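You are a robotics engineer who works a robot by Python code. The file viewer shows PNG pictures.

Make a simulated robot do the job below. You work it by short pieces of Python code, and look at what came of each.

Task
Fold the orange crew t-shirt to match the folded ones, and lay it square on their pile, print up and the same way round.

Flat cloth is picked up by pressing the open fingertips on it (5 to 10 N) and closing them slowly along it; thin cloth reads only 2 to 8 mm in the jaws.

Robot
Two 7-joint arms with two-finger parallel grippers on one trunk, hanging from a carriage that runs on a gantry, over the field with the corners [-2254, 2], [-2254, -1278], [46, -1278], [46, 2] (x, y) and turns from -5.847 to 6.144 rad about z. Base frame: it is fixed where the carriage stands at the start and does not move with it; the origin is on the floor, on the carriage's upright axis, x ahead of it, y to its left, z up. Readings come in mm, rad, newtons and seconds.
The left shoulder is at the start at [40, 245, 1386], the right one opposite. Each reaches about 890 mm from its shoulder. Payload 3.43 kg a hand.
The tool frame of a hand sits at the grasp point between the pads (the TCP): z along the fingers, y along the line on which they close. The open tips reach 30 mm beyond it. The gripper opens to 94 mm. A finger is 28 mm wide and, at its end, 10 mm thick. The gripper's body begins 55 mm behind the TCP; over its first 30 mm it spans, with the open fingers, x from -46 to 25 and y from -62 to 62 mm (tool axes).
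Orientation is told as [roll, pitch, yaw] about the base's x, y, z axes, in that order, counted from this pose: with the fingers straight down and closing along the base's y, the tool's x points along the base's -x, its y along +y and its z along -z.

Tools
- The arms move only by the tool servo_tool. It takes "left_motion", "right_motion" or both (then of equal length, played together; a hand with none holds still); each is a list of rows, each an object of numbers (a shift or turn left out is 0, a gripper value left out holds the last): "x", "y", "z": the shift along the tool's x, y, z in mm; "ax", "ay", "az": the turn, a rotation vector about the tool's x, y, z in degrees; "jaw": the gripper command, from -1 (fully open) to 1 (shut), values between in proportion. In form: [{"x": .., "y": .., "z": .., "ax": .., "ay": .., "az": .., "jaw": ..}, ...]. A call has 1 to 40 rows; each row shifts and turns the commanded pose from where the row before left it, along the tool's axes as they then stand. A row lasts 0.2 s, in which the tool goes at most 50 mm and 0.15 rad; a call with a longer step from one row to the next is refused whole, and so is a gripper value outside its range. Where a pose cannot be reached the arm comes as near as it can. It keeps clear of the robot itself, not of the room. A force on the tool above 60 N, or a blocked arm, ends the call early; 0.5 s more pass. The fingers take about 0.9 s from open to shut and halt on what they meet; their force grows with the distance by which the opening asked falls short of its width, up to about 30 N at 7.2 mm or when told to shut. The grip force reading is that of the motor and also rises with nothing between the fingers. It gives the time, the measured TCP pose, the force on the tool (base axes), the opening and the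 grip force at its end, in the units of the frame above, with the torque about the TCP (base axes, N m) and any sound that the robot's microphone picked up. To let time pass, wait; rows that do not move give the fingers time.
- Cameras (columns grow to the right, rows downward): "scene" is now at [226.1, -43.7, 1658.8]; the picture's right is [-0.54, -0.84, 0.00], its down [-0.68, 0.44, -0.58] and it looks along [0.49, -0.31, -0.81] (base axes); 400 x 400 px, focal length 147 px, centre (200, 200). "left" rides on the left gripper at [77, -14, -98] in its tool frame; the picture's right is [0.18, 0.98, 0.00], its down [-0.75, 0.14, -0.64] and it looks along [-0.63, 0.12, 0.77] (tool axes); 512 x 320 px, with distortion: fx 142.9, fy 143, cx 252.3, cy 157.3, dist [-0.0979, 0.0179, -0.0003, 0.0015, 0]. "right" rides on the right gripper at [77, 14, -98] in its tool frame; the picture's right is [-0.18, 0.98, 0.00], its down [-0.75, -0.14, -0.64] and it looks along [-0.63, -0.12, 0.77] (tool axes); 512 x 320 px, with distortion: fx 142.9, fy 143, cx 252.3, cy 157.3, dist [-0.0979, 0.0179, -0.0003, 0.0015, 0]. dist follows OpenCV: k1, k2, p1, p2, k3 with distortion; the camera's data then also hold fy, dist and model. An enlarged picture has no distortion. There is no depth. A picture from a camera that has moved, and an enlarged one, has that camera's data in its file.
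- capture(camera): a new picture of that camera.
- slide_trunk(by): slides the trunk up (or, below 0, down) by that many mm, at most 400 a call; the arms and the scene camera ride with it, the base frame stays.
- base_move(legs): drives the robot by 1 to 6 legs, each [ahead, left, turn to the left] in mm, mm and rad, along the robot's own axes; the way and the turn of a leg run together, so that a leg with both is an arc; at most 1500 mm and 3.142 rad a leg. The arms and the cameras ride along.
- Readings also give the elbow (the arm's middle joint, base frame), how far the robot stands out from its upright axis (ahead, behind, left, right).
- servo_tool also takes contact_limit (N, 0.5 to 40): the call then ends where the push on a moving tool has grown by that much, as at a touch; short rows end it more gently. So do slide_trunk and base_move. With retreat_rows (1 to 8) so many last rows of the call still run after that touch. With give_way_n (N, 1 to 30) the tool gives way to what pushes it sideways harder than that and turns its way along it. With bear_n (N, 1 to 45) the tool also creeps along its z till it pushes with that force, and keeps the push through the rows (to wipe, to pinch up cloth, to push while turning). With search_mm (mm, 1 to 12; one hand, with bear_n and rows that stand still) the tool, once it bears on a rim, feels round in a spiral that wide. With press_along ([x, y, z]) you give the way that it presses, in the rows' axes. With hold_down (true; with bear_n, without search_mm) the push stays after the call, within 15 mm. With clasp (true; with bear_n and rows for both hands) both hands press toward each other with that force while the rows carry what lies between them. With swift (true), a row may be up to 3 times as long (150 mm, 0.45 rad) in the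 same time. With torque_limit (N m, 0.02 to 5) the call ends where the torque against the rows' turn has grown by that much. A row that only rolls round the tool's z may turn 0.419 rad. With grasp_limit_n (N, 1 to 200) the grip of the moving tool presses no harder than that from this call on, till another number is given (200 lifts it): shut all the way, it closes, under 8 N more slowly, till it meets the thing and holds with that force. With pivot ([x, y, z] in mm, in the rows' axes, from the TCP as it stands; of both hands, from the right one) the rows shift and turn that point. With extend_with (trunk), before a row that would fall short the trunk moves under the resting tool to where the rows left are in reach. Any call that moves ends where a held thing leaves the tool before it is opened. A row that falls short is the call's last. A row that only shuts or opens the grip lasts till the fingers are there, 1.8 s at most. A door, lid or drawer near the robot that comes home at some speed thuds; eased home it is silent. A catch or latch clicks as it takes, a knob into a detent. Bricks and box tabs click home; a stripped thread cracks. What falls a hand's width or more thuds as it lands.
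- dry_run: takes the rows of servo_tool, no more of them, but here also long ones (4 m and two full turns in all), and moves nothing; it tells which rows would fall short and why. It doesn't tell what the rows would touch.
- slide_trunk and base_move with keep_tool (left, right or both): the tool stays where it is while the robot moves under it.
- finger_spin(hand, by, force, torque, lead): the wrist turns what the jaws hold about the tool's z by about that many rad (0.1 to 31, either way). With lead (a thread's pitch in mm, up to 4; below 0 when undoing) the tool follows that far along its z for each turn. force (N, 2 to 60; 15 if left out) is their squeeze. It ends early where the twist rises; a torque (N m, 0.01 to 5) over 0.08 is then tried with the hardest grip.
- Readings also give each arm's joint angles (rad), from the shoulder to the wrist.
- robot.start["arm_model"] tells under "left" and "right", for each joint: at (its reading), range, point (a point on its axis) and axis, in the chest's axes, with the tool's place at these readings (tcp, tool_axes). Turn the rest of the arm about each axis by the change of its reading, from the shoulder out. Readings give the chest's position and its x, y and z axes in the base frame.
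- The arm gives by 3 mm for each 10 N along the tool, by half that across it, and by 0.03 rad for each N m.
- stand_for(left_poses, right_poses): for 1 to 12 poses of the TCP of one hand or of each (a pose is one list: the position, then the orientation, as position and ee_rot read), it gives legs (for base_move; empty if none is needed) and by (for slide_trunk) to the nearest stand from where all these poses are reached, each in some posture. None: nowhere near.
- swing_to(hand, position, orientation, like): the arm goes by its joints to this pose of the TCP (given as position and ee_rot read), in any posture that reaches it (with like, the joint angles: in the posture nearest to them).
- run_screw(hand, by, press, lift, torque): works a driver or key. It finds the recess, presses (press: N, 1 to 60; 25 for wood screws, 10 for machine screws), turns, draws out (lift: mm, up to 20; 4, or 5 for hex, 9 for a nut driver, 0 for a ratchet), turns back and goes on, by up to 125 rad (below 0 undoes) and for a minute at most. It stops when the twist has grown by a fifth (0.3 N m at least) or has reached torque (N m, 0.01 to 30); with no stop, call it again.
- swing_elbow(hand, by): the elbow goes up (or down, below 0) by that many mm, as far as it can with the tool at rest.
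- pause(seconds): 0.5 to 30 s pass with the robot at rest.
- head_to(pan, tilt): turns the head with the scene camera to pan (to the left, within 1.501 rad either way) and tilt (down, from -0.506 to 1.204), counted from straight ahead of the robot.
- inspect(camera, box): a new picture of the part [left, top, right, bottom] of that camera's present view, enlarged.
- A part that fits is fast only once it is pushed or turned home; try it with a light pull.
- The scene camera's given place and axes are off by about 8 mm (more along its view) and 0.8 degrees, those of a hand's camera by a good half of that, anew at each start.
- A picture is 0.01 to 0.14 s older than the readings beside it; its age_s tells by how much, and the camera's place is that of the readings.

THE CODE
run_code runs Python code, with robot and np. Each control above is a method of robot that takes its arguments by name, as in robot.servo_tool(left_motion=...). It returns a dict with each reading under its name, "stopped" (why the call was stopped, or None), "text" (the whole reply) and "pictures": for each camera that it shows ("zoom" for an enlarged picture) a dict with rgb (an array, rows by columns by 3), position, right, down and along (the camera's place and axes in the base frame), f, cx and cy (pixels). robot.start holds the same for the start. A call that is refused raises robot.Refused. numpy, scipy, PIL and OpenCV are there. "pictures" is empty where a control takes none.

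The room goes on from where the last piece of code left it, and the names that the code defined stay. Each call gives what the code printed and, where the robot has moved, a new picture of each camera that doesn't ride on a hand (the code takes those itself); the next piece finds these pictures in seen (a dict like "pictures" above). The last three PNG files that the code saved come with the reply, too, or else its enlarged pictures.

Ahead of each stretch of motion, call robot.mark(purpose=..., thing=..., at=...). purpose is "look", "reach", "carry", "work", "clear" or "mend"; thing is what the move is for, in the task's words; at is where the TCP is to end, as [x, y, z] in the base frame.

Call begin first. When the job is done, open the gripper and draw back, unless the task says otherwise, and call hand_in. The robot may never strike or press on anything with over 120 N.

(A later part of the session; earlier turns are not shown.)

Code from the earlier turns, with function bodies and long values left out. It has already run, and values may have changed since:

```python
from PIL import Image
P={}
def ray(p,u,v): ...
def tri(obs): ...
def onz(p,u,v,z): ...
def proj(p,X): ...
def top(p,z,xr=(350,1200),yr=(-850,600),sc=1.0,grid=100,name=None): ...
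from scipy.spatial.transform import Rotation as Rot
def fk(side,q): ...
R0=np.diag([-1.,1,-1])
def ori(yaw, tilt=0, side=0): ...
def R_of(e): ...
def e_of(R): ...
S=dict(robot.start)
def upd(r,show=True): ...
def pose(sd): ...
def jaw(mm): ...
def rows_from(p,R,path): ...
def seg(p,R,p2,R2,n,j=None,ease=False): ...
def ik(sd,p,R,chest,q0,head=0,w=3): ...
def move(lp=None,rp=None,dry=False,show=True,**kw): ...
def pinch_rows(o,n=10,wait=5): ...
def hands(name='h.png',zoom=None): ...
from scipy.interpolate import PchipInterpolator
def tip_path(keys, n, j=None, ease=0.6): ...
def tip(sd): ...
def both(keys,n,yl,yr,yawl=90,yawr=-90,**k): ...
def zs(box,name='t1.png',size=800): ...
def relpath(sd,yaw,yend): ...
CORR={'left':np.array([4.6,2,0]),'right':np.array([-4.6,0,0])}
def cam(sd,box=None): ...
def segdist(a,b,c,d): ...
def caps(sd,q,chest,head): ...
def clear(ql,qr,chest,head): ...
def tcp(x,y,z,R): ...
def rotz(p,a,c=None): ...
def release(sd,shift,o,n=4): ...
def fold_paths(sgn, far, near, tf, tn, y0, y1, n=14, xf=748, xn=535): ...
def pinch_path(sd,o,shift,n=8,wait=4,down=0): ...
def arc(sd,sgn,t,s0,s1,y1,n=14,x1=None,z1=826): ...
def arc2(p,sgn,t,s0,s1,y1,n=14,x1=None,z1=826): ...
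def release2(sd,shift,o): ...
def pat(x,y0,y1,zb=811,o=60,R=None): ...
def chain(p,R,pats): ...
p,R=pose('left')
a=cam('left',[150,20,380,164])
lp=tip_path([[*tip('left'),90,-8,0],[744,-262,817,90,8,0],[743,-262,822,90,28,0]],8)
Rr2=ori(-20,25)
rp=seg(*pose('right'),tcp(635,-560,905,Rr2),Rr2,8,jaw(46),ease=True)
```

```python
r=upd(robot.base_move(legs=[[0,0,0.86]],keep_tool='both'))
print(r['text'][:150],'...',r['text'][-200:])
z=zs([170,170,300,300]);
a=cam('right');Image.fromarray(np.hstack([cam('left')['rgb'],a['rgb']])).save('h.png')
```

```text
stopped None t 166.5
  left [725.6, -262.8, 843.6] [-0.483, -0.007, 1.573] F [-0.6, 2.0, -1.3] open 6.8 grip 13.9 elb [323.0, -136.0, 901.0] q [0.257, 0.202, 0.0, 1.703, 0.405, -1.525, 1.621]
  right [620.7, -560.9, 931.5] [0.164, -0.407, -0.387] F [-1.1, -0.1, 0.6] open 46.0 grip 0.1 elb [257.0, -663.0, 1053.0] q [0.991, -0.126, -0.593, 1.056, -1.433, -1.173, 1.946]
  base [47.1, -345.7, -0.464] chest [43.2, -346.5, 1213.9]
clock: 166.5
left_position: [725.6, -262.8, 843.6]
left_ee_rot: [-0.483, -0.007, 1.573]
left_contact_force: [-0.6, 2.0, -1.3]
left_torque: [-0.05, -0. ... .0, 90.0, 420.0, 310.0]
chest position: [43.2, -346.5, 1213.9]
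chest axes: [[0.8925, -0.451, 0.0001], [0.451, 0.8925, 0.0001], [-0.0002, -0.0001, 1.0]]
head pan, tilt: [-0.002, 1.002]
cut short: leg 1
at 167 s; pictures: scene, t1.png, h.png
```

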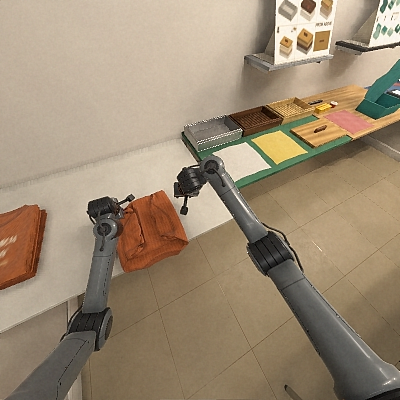

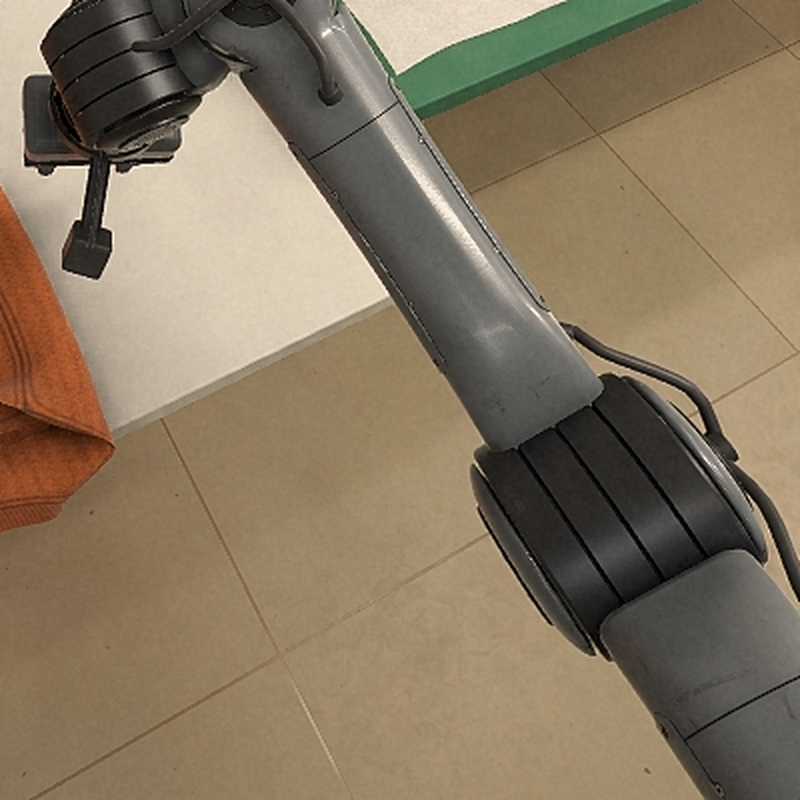

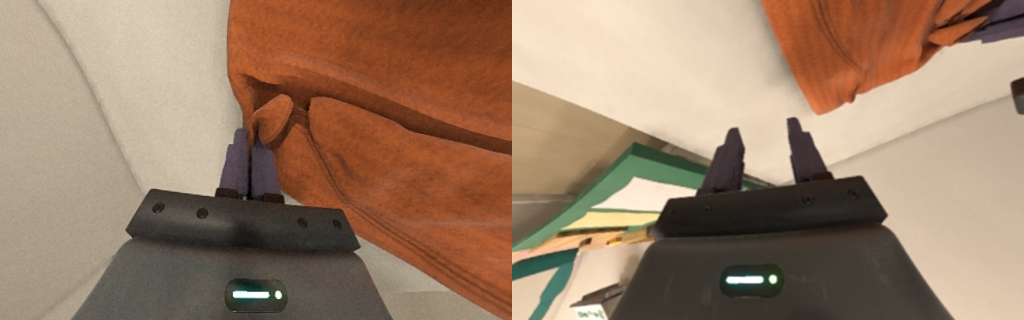

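```python
Rr3=ori(-90,25)
p3=tcp(670,-540,895,Rr3)
q,e,el=ik('right',p3,Rr3,np.array(S['chest position']),np.array([0.6,0.0,-0.2,1.2,0,-1.4,1.9]),-0.464);print(q.round(2),e,el)
q2,e2,el2=ik('right',p3,Rr3,np.array(S['chest position']),q,0.29);print(q2.round(2),e2,el2)
robot.mark(purpose='reach',thing='fold edge of the orange crew t-shirt, right corner',at=p3.tolist())
if e<1:
    r=upd(robot.swing_to(hand='right',position=p3.tolist(),orientation=e_of(Rr3),like=q.tolist()))
    if not r['stopped']:
        r=upd(robot.base_move(legs=[[0,0,0.754]],keep_tool='both'))
        print(r['text'][-120:])
z=zs([170,170,300,300]);
a=cam('right');Image.fromarray(np.hstack([cam('left')['rgb'],a['rgb']])).save('h.png')
```

```text
[ 0.72 -0.34 -0.42  1.15 -0.14 -1.5   1.79] 0.011352436570659234 [ 230.36054667 -576.98694845  996.51543172]
[ 0.27  0.07  0.22  1.96 -0.09 -1.8   1.71] 0.044387035672990904 [ 274.41596457 -565.27925556  896.56978375]
stopped None t 168.6
  left [725.4, -263.0, 844.1] [-0.483, -0.007, 1.573] F [-0.2, 2.1, -0.4] open 6.8 grip 13.6 elb [323.0, -135.0, 901.0] q [0.257, 0.204, 0.0, 1.705, 0.405, -1.527, 1.621]
  right [656.7, -540.3, 921.9] [0.44, 0.004, -1.571] F [-1.2, 0.1, 0.1] open 46.0 grip 0.1 elb [229.9, -579.0, 997.0] q [0.728, -0.333, -0.41, 1.143, -0.209, -1.491, 1.847]
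  base [47.1, -345.7, -0.464] chest [43.0, -346.6, 1213.6]
stopped None t 174.2
  left [725.7, -261.2, 844.0] [-0.482, -0.009, 1.576] F [-3.1, 2.6, -0.7] open 6.8 grip 13.9 elb [292.0, -162.0, 993.0] q [0.731, -0.279, -0.431, 0.937, 0.251, -1.246, 1.672]
  right [657.5, -538.4, 922.5] [0.44, -0.002, -1.566] F [-1.1, 0.7, 0.1] open 46.0 grip 0.1 elb [269.0, -572.0, 907.0] q [0.349, 0.033, 0.091, 1.852, -0.152, -1.766, 1.778]
  base [41.9, -345.4, 0.165] chest [43.1, -346.6, 1214.2]
: [[0.986, 0.1667, 0.0001], [-0.1667, 0.986, 0.0], [-0.0001, 0.0, 1.0]]
head pan, tilt: [-0.002, 1.002]
cut short: leg 1
at 174 s; pictures: scene, t1.png, h.png
```

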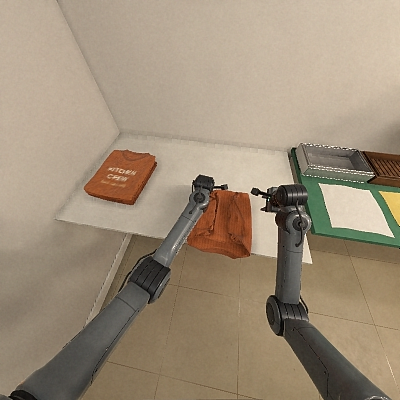

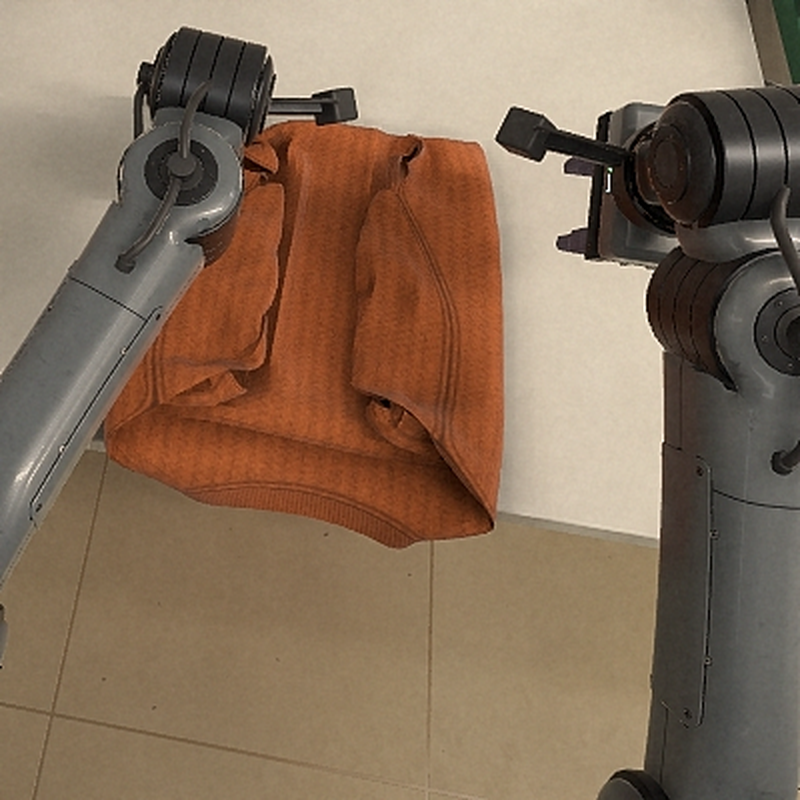

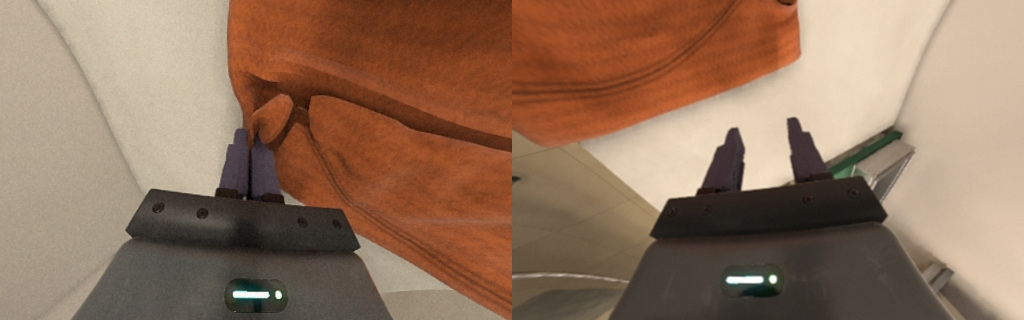

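```python
b=cam('right',[100,0,330,144])
A=top(b,808,xr=(620,850),yr=(-560,-380),sc=3,grid=20);C=top(z,812,xr=(620,850),yr=(-560,-200),sc=3,grid=20)
Image.fromarray(np.hstack([A,C])).save('t2.png')
for bt,ln,xc in[(-8,15,762),(-6,18,760),(-5,18,758),(-4,20,756)]:
    Rb=ori(-90,bt,ln)
    rp=tip_path([[*tip('right'),-90,25,0],[740,-480,875,-90,5,ln*0.7],[xc,-452,835,-90,bt,ln],[xc,-452,803,-90,bt,ln]],14)
    print(bt,ln,xc);move(None,rp,dry=True)
```

```text
-8 15 762
every row is in reach
-6 18 760
every row is in reach
-5 18 758
every row is in reach
-4 20 756
every row is in reach
at 174 s; pictures: scene, t2.png
```

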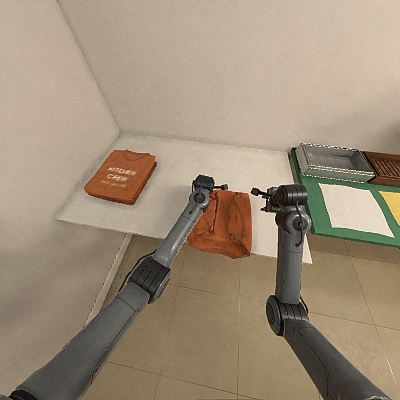

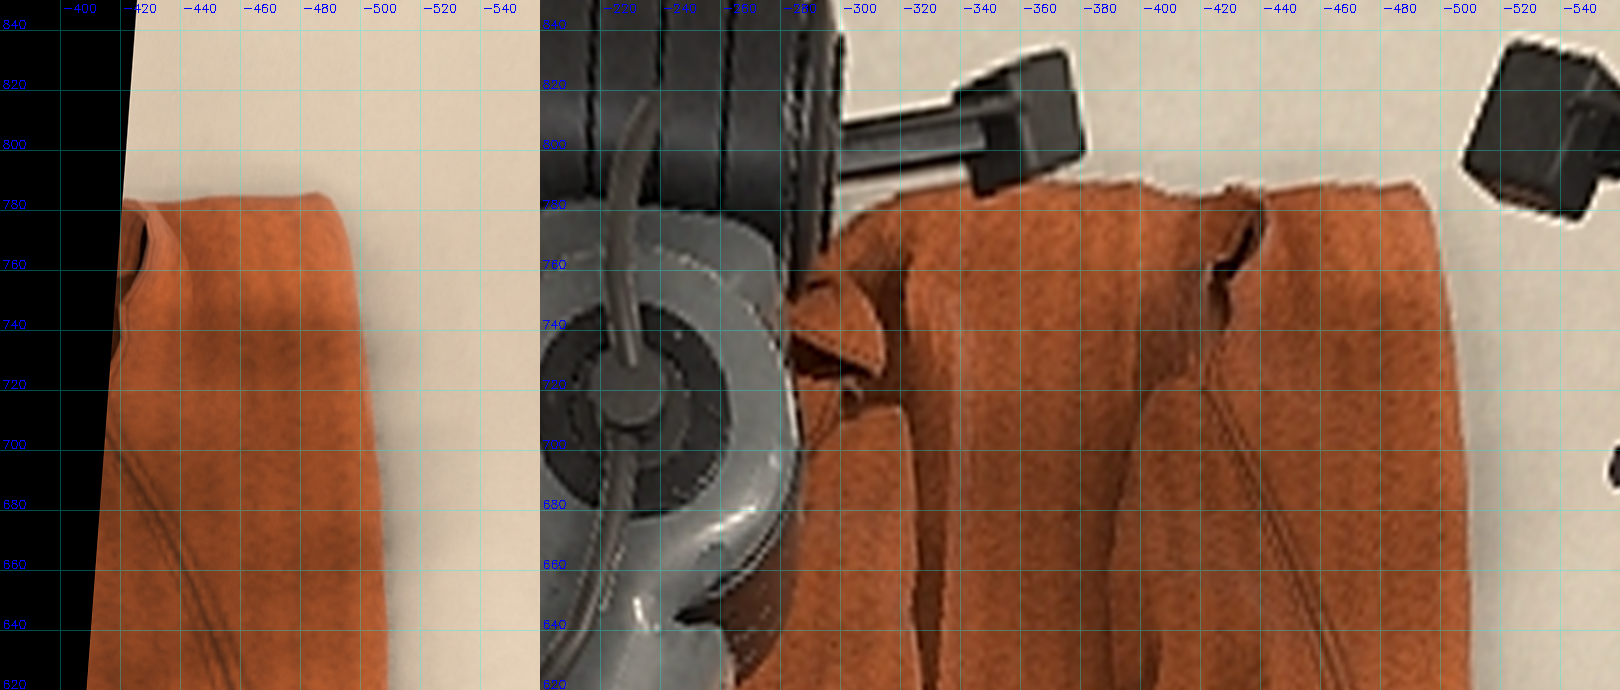

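```python
robot.mark(purpose='reach',thing='fold edge of the orange crew t-shirt, right corner',at=[767,-464,860])
Rb=ori(-90,-7,17)
rp=tip_path([[*tip('right'),-90,25,0],[742,-482,872,-90,5,12],[764,-455,832,-90,-7,17]],10,j=jaw(46))
if 'every' in move(None,rp+seg(rp[-1][0],Rb,tcp(764,-455,802,Rb),Rb,2),dry=True): move(None,rp)
b=cam('right',[130,20,360,164]);Image.fromarray(b['rgb']).resize((1024,640)).save('h.png')
top(b,808,xr=(680,830),yr=(-520,-340),sc=4,grid=20,name='t2.png');
```

```text
every row is in reach
stopped None t 176.8
  left [725.7, -261.4, 844.5] [-0.482, -0.009, 1.576] F [-0.7, 0.5, -0.8] open 6.8 grip 14.1 elb [292.0, -162.0, 993.0] q [0.731, -0.279, -0.431, 0.937, 0.251, -1.248, 1.672]
  right [767.4, -463.6, 860.3] [-0.122, 0.297, -1.576] F [-0.5, -1.0, -0.5] open 46.0 grip 0.1 elb [430.0, -536.0, 1073.0] q [1.058, -0.016, 0.339, 0.529, -0.042, -1.679, 1.627]
  base [41.9, -345.4, 0.165] chest [43.1, -346.6, 1214.2]
at 177 s; pictures: scene, h.png, t2.png
```

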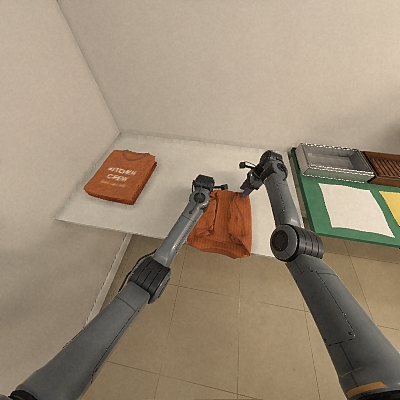

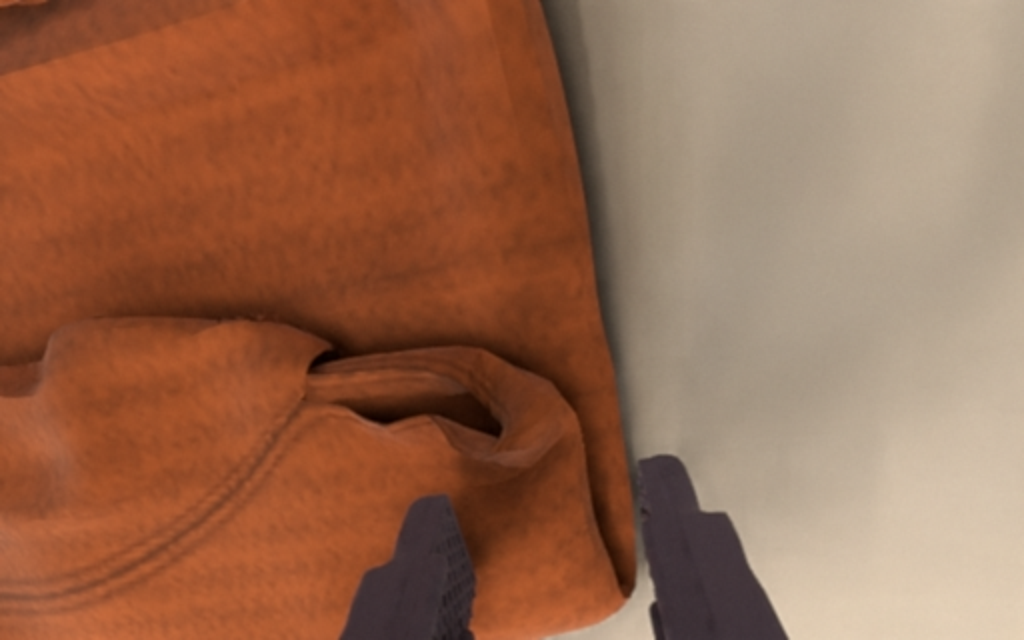

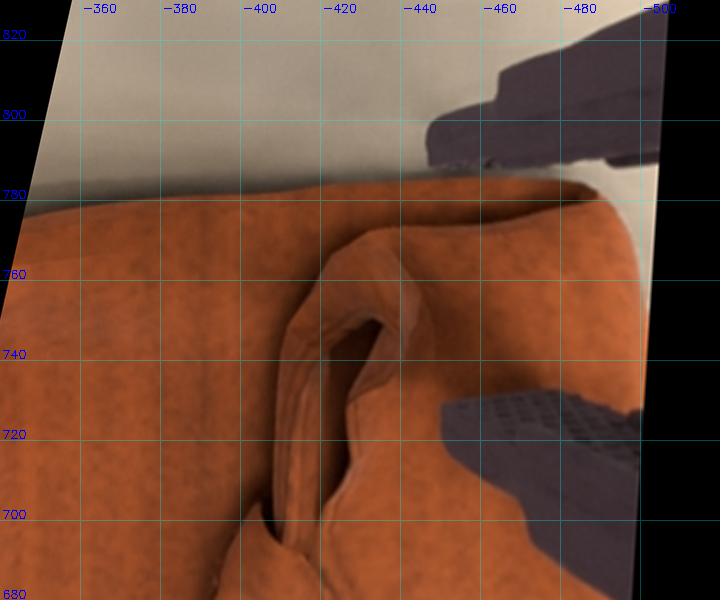

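```python
robot.mark(purpose='work',thing='pinch the fold edge of the orange crew t-shirt, right corner',at=[746,-464,838])
p,R=pose('right')
move(None,seg(p,R,p+[0.5,0,-4],R,2,jaw(53))+seg(p+[0.5,0,-4],R,p+[0.5,0,-19],R,3,jaw(53)),show=False)
p,R=pose('right')
move(None,pinch_path('right',53,[-22,0,1],wait=6),bear_n=8,press_along=(R.T@[0,0,-1]).tolist())
print(tip('right'))
b=cam('right',[130,20,360,164]);Image.fromarray(b['rgb']).resize((1024,640)).save('h.png')
z=zs([170,160,280,270]);
```

```text
stopped None t 181.8
  left [727.0, -261.5, 844.9] [-0.482, -0.009, 1.576] F [-0.9, 1.3, -1.5] open 6.8 grip 14.6 elb [292.0, -162.0, 993.0] q [0.731, -0.279, -0.431, 0.937, 0.251, -1.248, 1.672]
  right [749.5, -464.6, 839.3] [-0.119, 0.295, -1.573] F [2.6, -0.1, 8.0] open 7.0 grip 15.1 elb [409.0, -528.0, 1037.0] q [0.937, -0.051, 0.34, 0.7, -0.042, -1.723, 1.614]
  base [42.0, -345.4, 0.165] chest [44.1, -346.7, 1214.1]
[ 745.9575134  -455.93166163  810.79893513]
at 182 s; pictures: scene, h.png, t1.png
```

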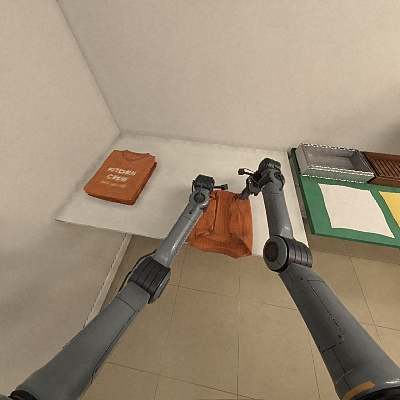

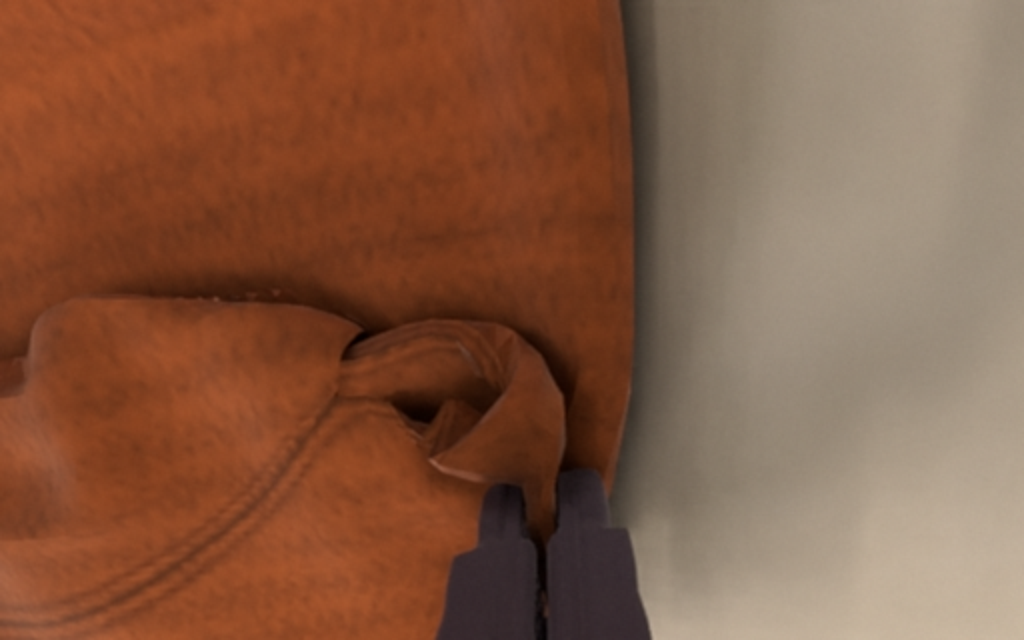

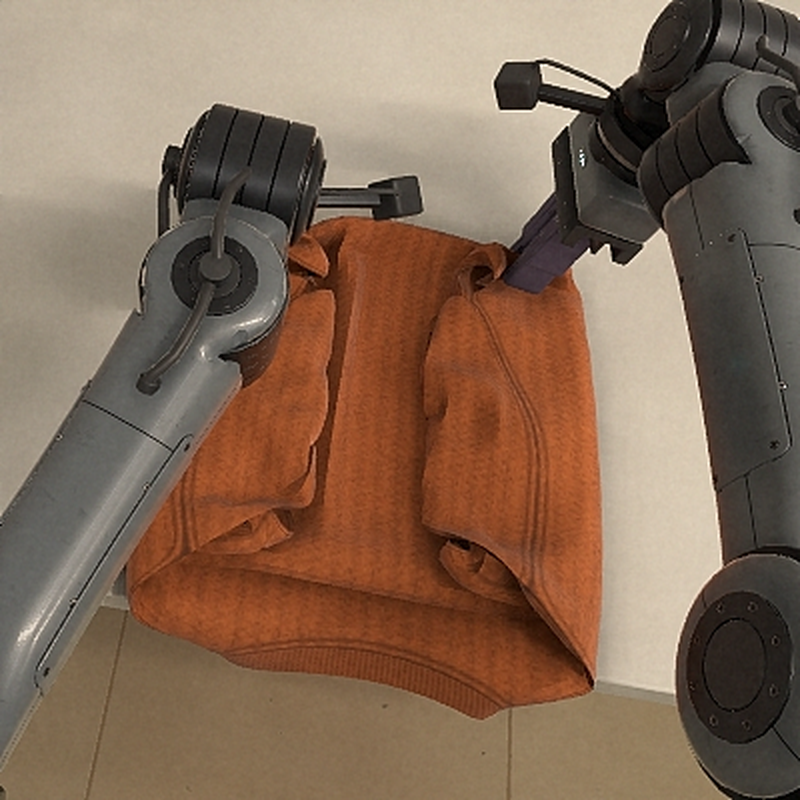

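```python
robot.mark(purpose='carry',thing='folded orange crew t-shirt',at=[715,-262,900])
lp=tip_path([[*tip('left'),90,28,0],[732,-262,875,90,34,0]],8,j=1.0)
rp=tip_path([[*tip('right'),-90,-7,17],[742,-456,838,-90,10,17],[734,-456,875,-90,34,17]],8,j=1.0)
if 'every' in move(lp,rp,dry=True): move(lp,rp)
a=cam('left',[140,20,370,164]);b=cam('right',[130,20,360,164]);Image.fromarray(np.hstack([a['rgb'],b['rgb']])).resize((1536,480)).save('h.png')
z=zs([170,160,280,270]);
```

```text
every row is in reach
stopped None t 184.6
  left [713.9, -261.7, 900.1] [-0.59, -0.003, 1.567] F [-2.4, 0.1, -2.1] open 6.8 grip 13.8 elb [277.0, -149.0, 974.0] q [0.668, -0.225, -0.506, 1.199, 0.314, -1.326, 1.646]
  right [714.7, -462.9, 893.5] [0.592, 0.302, -1.564] F [-0.5, -0.5, -1.0] open 6.6 grip 12.9 elb [269.0, -493.0, 920.0] q [0.403, -0.209, 0.215, 1.656, -0.023, -1.417, 1.641]
  base [41.9, -345.4, 0.165] chest [42.9, -346.6, 1214.1]
at 185 s; pictures: scene, h.png, t1.png
```

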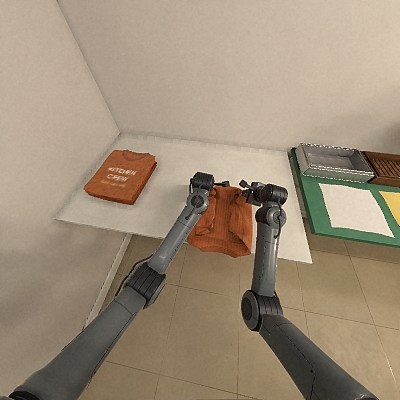

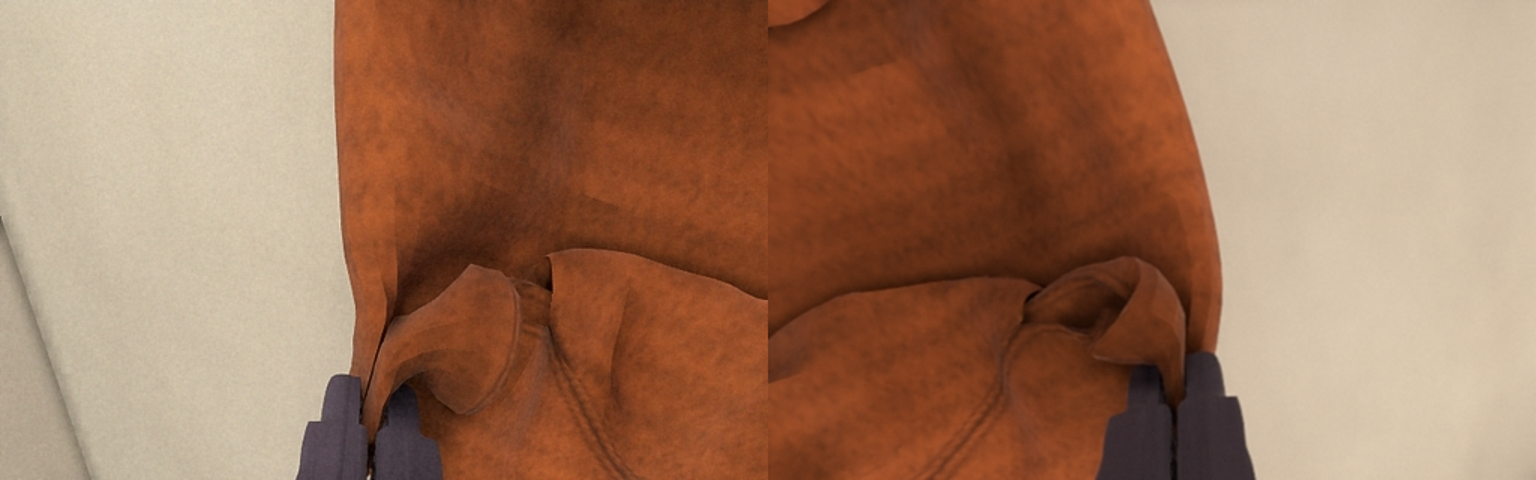

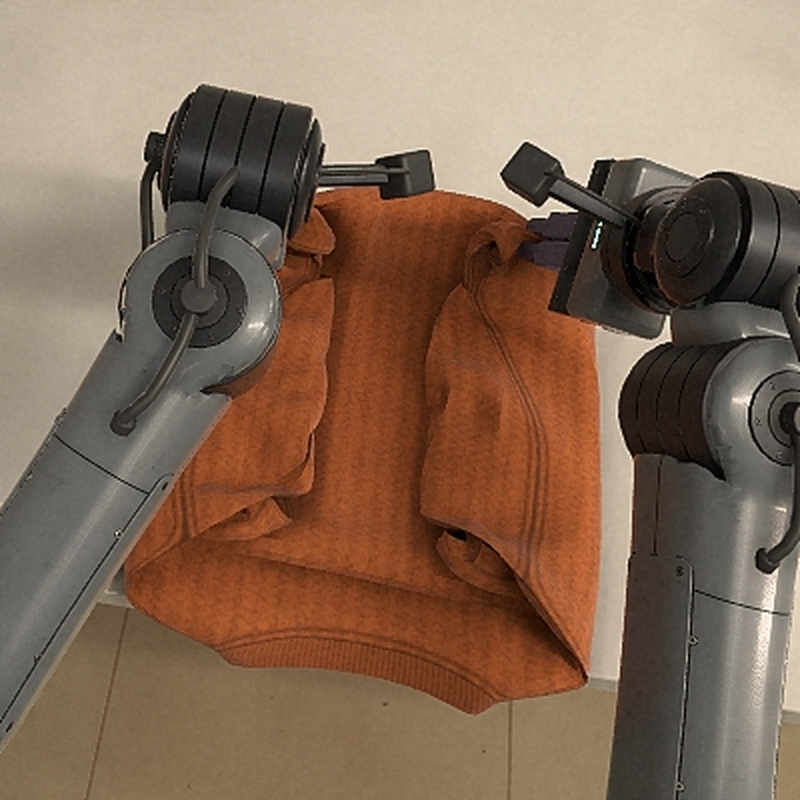

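```python
from scipy.spatial.transform import Slerp
def ori2(yaw,tilt,lean=0,wz=0):
    return (Rot.from_euler('z',wz,degrees=True)*Rot.from_euler('y',-tilt,degrees=True)*Rot.from_euler('x',lean,degrees=True)*Rot.from_euler('z',yaw,degrees=True)).as_matrix()@R0
def kpath(sd,keys,n,j=None,ease=0.6,u=None):
    pts=np.array([tip(sd)]+[k[0] for k in keys],float);Rs=Rot.from_matrix([pose(sd)[1]]+[k[1] for k in keys])
    if u is None: u=np.r_[0,np.cumsum(np.linalg.norm(np.diff(pts[:,[0,2]],axis=0),axis=1)+np.abs(np.diff(pts[:,1]))+1)]
    u=np.array(u,float)/u[-1];f=PchipInterpolator(u,pts);sl=Slerp(u,Rs);o=[]
    for i in range(1,n+1):
        t=i/n;t=min(1,(1-ease)*t+ease*(0.5-0.5*np.cos(np.pi*t)));R=sl(t).as_matrix();o.append((f(t)-30*R[:,2],R,j))
    return o
K=[(768,980,50),(800,1105,68),(805,1250,80)]
u=[0,110,240,385]
lp=kpath('left',[([x,-259,z],ori2(90,t,0)) for x,z,t in K],17,u=u)
rp=kpath('right',[([x,-459,z],ori2(-90,t,17)) for x,z,t in K],17,u=u)
robot.mark(purpose='carry',thing='folded orange crew t-shirt',at=lp[-1][0].tolist())
if 'every' in move(lp,rp,dry=True): move(lp,rp)
a=cam('left');b=cam('right');Image.fromarray(np.hstack([a['rgb'],b['rgb']])).resize((1536,480)).save('h.png')
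z=zs([150,90,310,250]);
for h in (0.1,0.14,0.17,0.2):
    ch=np.array([46,2,1214.]);o=[]
    for X in (945,955,965):
        Rl_=ori2(90,88,5);Rr_=ori2(-90,88,22)
        ql,el,_=ik('left',tcp(X+4,343,1195,Rl_),Rl_,ch,np.array([1.3,0,0,.5,0,-.3,1.6]),h,w=0.3)
        qr,er,_=ik('right',tcp(X-4,143,1195,Rr_),Rr_,ch,np.array([1.3,-.2,0,.5,0,-.3,1.6]),h,w=0.3)
        o.append((X,round(el,1),round(er,1),round(qr[1],2)))
    print(h,[tuple(map(float,k)) for k in o])
```

```text
every row is in reach
stopped None t 189.1
  left [774.6, -257.8, 1254.9] [-1.4, 0.003, 1.572] F [0.1, 1.3, -3.1] open 6.4 grip 12.7 elb [345.0, -123.0, 1062.0] q [1.014, -0.176, -0.567, 1.391, 0.396, -1.031, 1.67]
  right [777.8, -466.8, 1255.3] [1.398, 0.047, -1.281] F [2.2, 0.3, -0.7] open 6.4 grip 12.5 elb [373.0, -471.0, 1011.0] q [0.827, -0.227, 0.274, 1.792, -0.244, -1.22, 1.473]
  base [42.0, -345.4, 0.165] chest [42.9, -346.6, 1213.8]
0.1 [(945.0, 0.0, 0.0, -0.34), (955.0, 0.0, 1.0, -0.28), (965.0, 0.0, 10.1, -0.25)]
0.14 [(945.0, 0.0, 0.0, -0.3), (955.0, 0.0, 0.0, -0.3), (965.0, 0.0, 0.3, -0.28)]
0.17 [(945.0, 0.0, 0.0, -0.27), (955.0, 0.0, 0.0, -0.27), (965.0, 7.2, 0.0, -0.27)]
0.2 [(945.0, 0.0, 0.0, -0.24), (955.0, 4.8, 0.0, -0.24), (965.0, 14.7, 0.0, -0.24)]
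at 190 s; pictures: scene, h.png, t1.png
```

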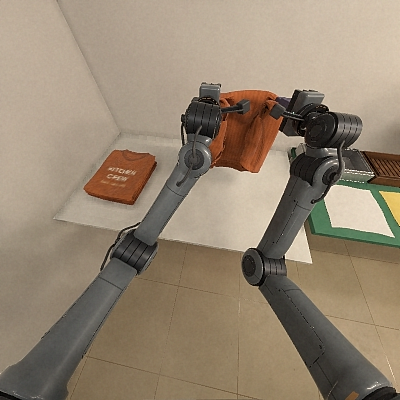

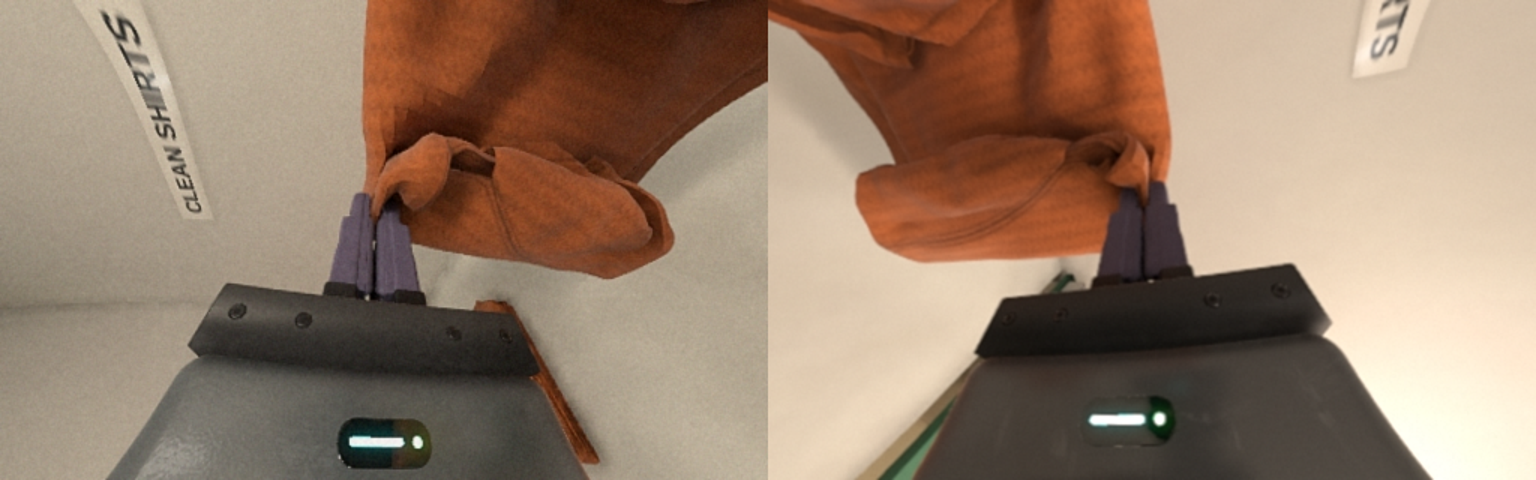

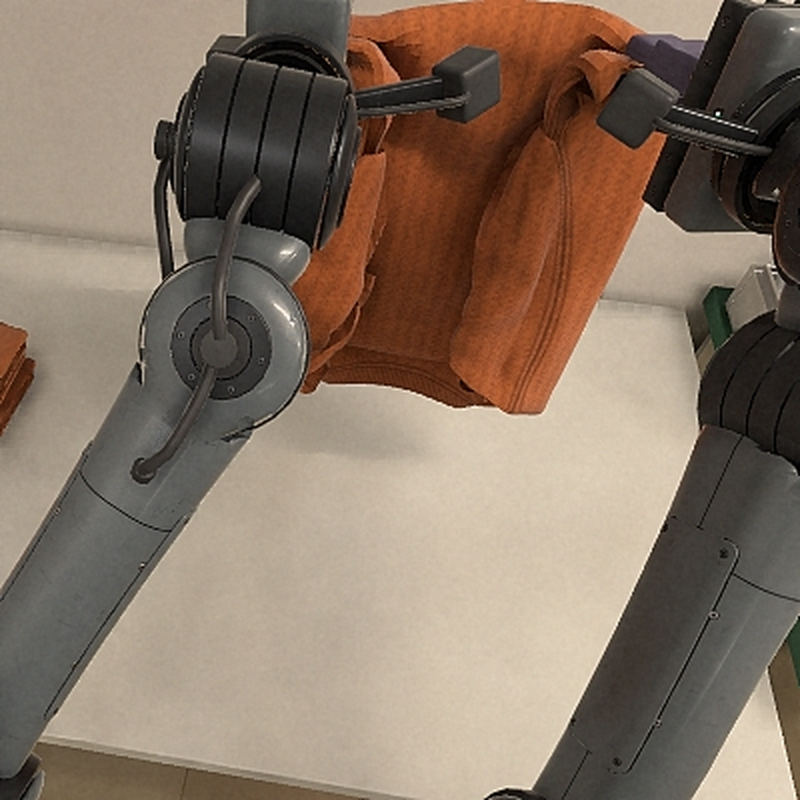

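```python
zp=robot.inspect(camera='scene',box=[80,135,165,220])['pictures']['zoom']
top(zp,848,xr=(550,1050),yr=(20,480),sc=1.6,grid=50,name='t2.png')
a=cam('left',[300,0,512,200]);b=cam('right',[0,0,212,200]);Image.fromarray(np.hstack([a['rgb'],b['rgb']])).resize((1536,480)).save('h.png')
zh=zs([195,135,275,215])
```

```text
at 190 s; pictures: t2.png, h.png, t1.png
```

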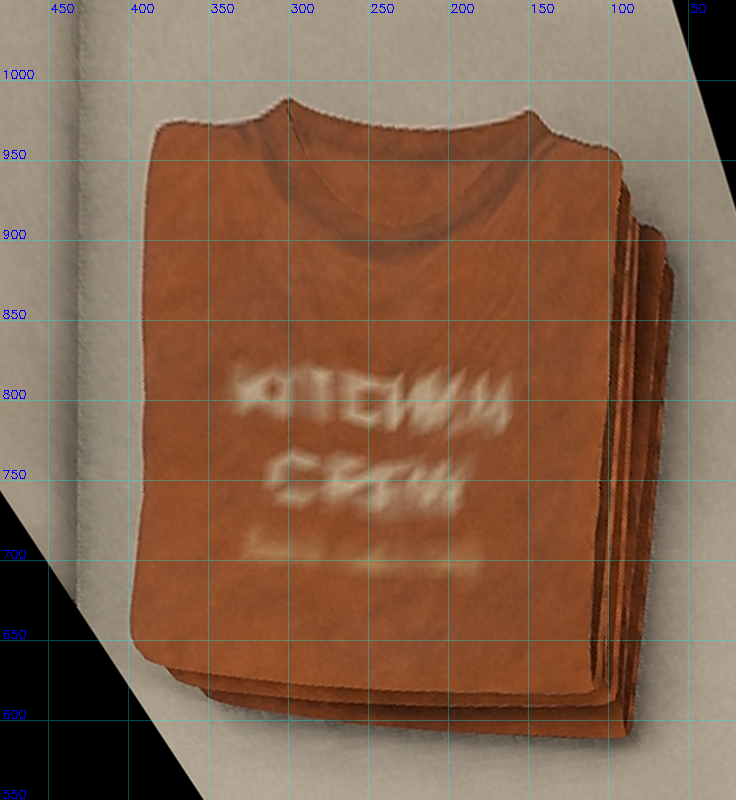

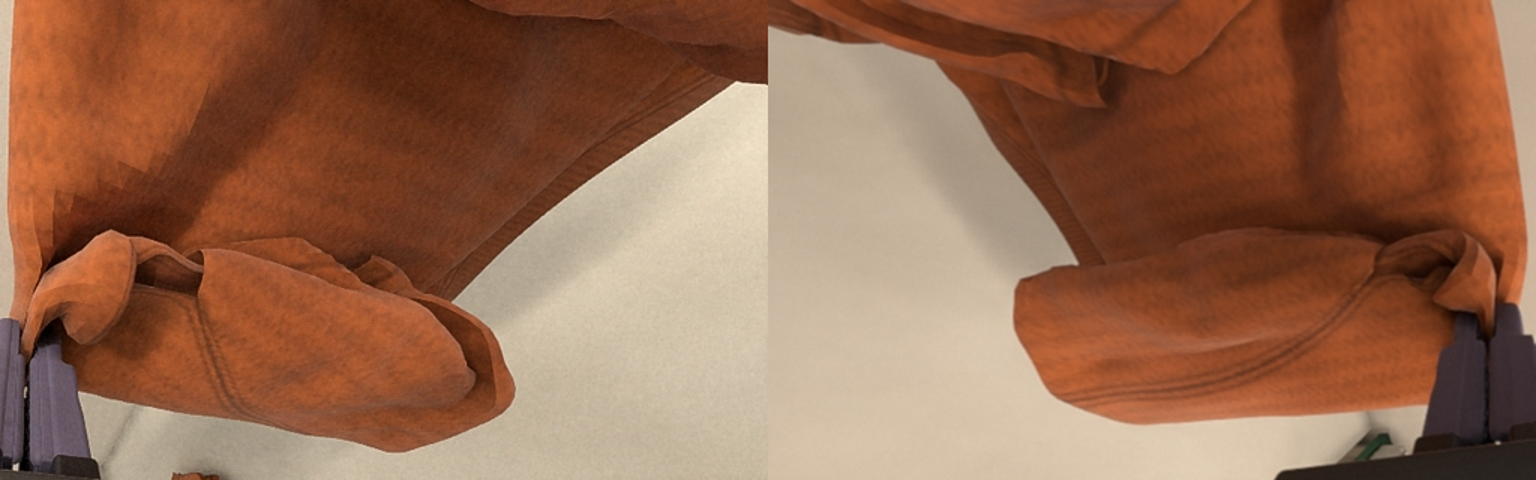

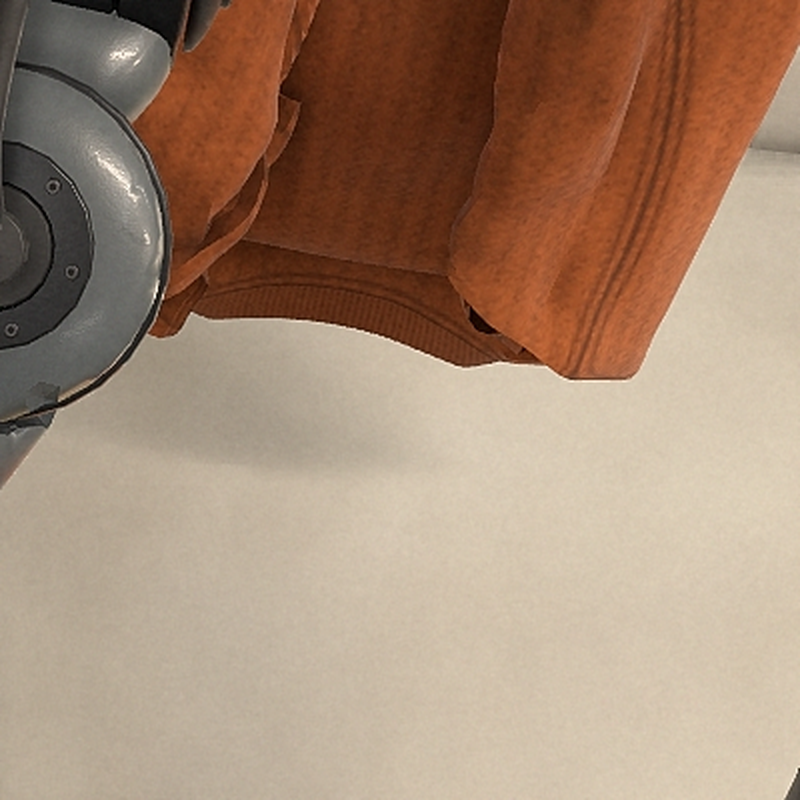

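```python
print(tri([(zh,465/2,366/2),(a,745/1.5,80/1.5)]))
print(tri([(zh,570/2,379/2),(b,(1015-768)/1.5,300/1.5)]))
for zz in (900,915,930):
    print(zz,onz(zh,465/2,366/2,zz).round(),onz(zh,200/2,316/2,zz).round(),onz(zh,635/2,378/2,zz+25).round(),onz(a,745/1.5,80/1.5,zz).round(),onz(a,505/1.5,410/1.5,zz+25).round())
# pile height from the three scene views
def pix(p,x,y,z): return [float(v) for v in proj(p,np.array([x,y,z]))]
print(tri([(P['z2'],218,47),(zp,*pix(zp,982,149,848)),(P['z6'],*pix(P['z6'],982,152,845))]))
print(tri([(P['z2'],108,91),(zp,*pix(zp,989,300,848)),(P['z6'],*pix(P['z6'],989,304,845))]))
```

```text
(array([ 817.7, -421.6,  940. ]), [5.9, 5.9])
(array([ 742. , -429.1, 1036. ]), [26.3, 26.3])
900 [ 859. -436.  900.] [ 873. -292.  900.] [ 840. -517.  925.] [ 833. -424.  900.] [ 763. -255.  925.]
915 [ 844. -433.  915.] [ 857. -292.  915.] [ 825. -511.  940.] [ 827. -421.  915.] [ 760. -258.  940.]
930 [ 829. -430.  930.] [ 842. -292.  930.] [ 810. -506.  955.] [ 821. -418.  930.] [ 756. -261.  955.]
(array([971.4, 143.2, 857.6]), [0.4, 1.0, 1.1])
(array([977.3, 291.2, 859.1]), [1.0, 1.4, 1.5])
at 190 s; pictures: none, as the robot has not moved
```

```python
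robot.mark(purpose='carry',thing='folded orange crew t-shirt to the pile',at=[930,340,1215])
c=np.array(S['chest position'][:2]);h0=0.1675;h1=0.14
d=np.array([45.5,1.0])-c;hm=(h0+h1)/2
leg=[float(d@[np.cos(hm),np.sin(hm)]),float(d@[-np.sin(hm),np.cos(hm)]),h1-h0];print(leg)
r=upd(robot.base_move(legs=[leg]));print(r['text'][-260:])
print(tip('left'),tip('right'))
zp2=zs([120,120,240,240])
top(zp2,853,xr=(550,1050),yr=(20,480),sc=1.6,grid=50,name='t2.png');
for X in (950,956,962):
    lp=kpath('left',[([900,270,1245],ori2(90,85,3,-2)),([X+3.5,338,1205],ori2(90,88,7,-2))],14,u=[0,200,300])
    rp=kpath('right',[([895,70,1245],ori2(-90,85,20,-2)),([X-3.5,138,1205],ori2(-90,88,24,-2))],14,u=[0,200,300])
    print(X);move(lp,rp,dry=True)
```

```text
[55.80251939974122, 343.1014410180195, -0.027499999999999997]
stopped None t 192.2
  left [779.6, 61.4, 1254.9] [-1.4, 0.004, 1.545] F [-1.8, -0.2, -2.4] open 6.4 grip 12.8 elb [353.0, 208.0, 1062.0] q [1.014, -0.176, -0.567, 1.391, 0.396, -1.031, 1.67]
  right [776.3, -147.4, 1254.7] [1.398, 0.047, -1.309] F [0.4, -0.7, 0.3] open 6.4 grip 12.7 elb [372.0, -141.0, 1011.0] q [0.824, -0.229, 0.272, 1.796, -0.244, -1.22, 1.473]
  base [46.4, -8.5, 0.139] chest [45.8, -7.2, 1213.8]
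down, up): [-367.0, 414.0]
robot x, y, heading: [46.4, -8.5, 0.139]
stands out: [770.0, 90.0, 310.0, 320.0]
chest position: [45.8, -7.2, 1213.8]
chest axes: [[0.9903, 0.1392, 0.0], [-0.1392, 0.9903, 0.0003], [0.0, -0.0003, 1.0]]
head pan, tilt: [-0.002, 1.002]
[ 809.15312984   60.61706586 1249.80102651] [ 804.78353386 -139.51706191 1249.54756507]
950
every row is in reach
956
every row is in reach
962
every row is in reach
at 193 s; pictures: scene, t1.png, t2.png
```

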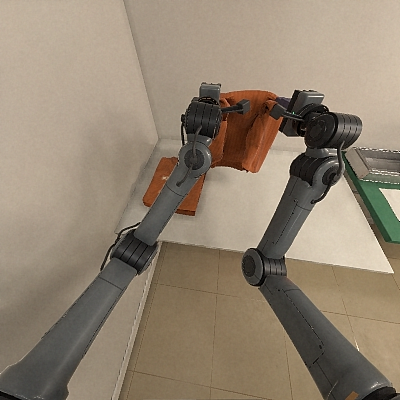

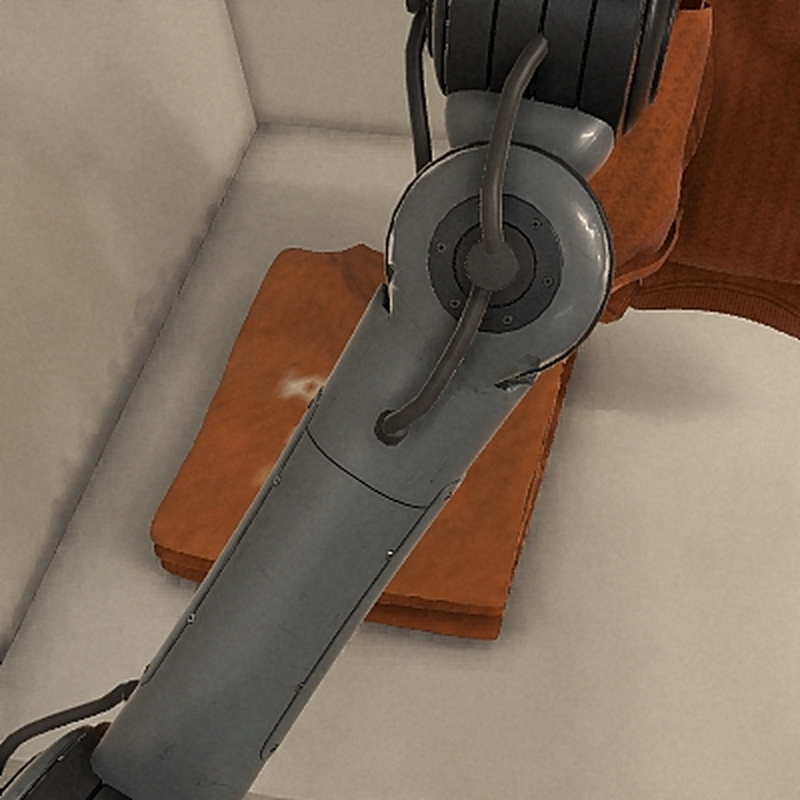

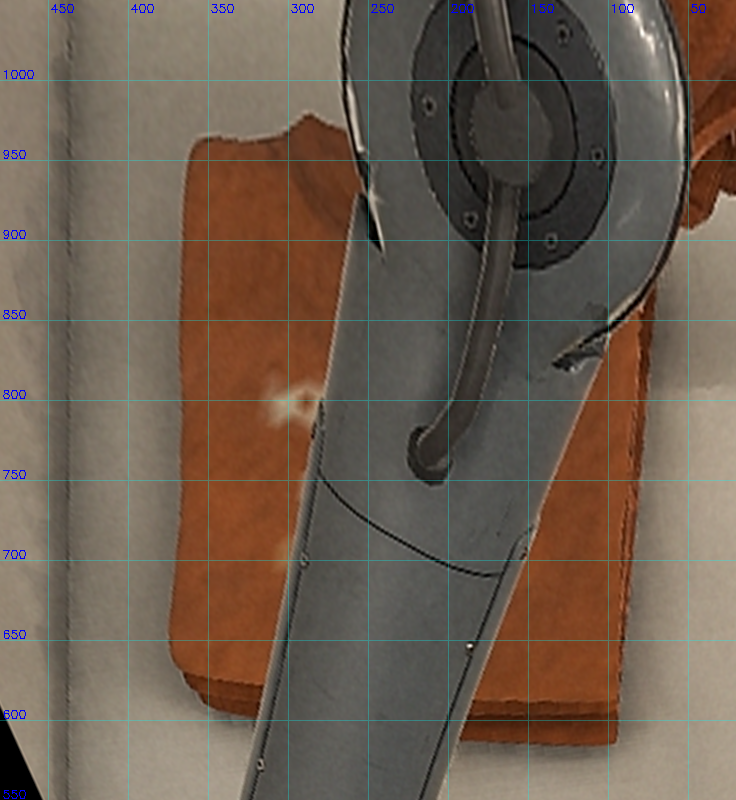

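```python
a=cam('left');b=cam('right');Image.fromarray(np.hstack([a['rgb'],b['rgb']])).resize((1536,480)).save('h.png')
az=cam('left',[330,90,512,320]);P['lz2']=az
def corr(p,sd,e):
    p=dict(p);p['position']=p['position']+R_of(e)@CORR[sd];return p
l0=corr(P['lz1'],'left',[0,0,0]);r0=corr(P['rz1'],'right',[0,0,0])
ims=[top(p,853,xr=(550,1050),yr=(20,480),sc=1.1,grid=50) for p in (az,l0,r0)]
Image.fromarray(np.hstack(ims)).save('t2.png')
Image.fromarray(az['rgb']).resize((1024,640)).save('t1.png')
print(az['position'])
```

```text
[ 683.04132647  -16.79754563 1284.94751626]
at 194 s; pictures: h.png, t2.png, t1.png
```

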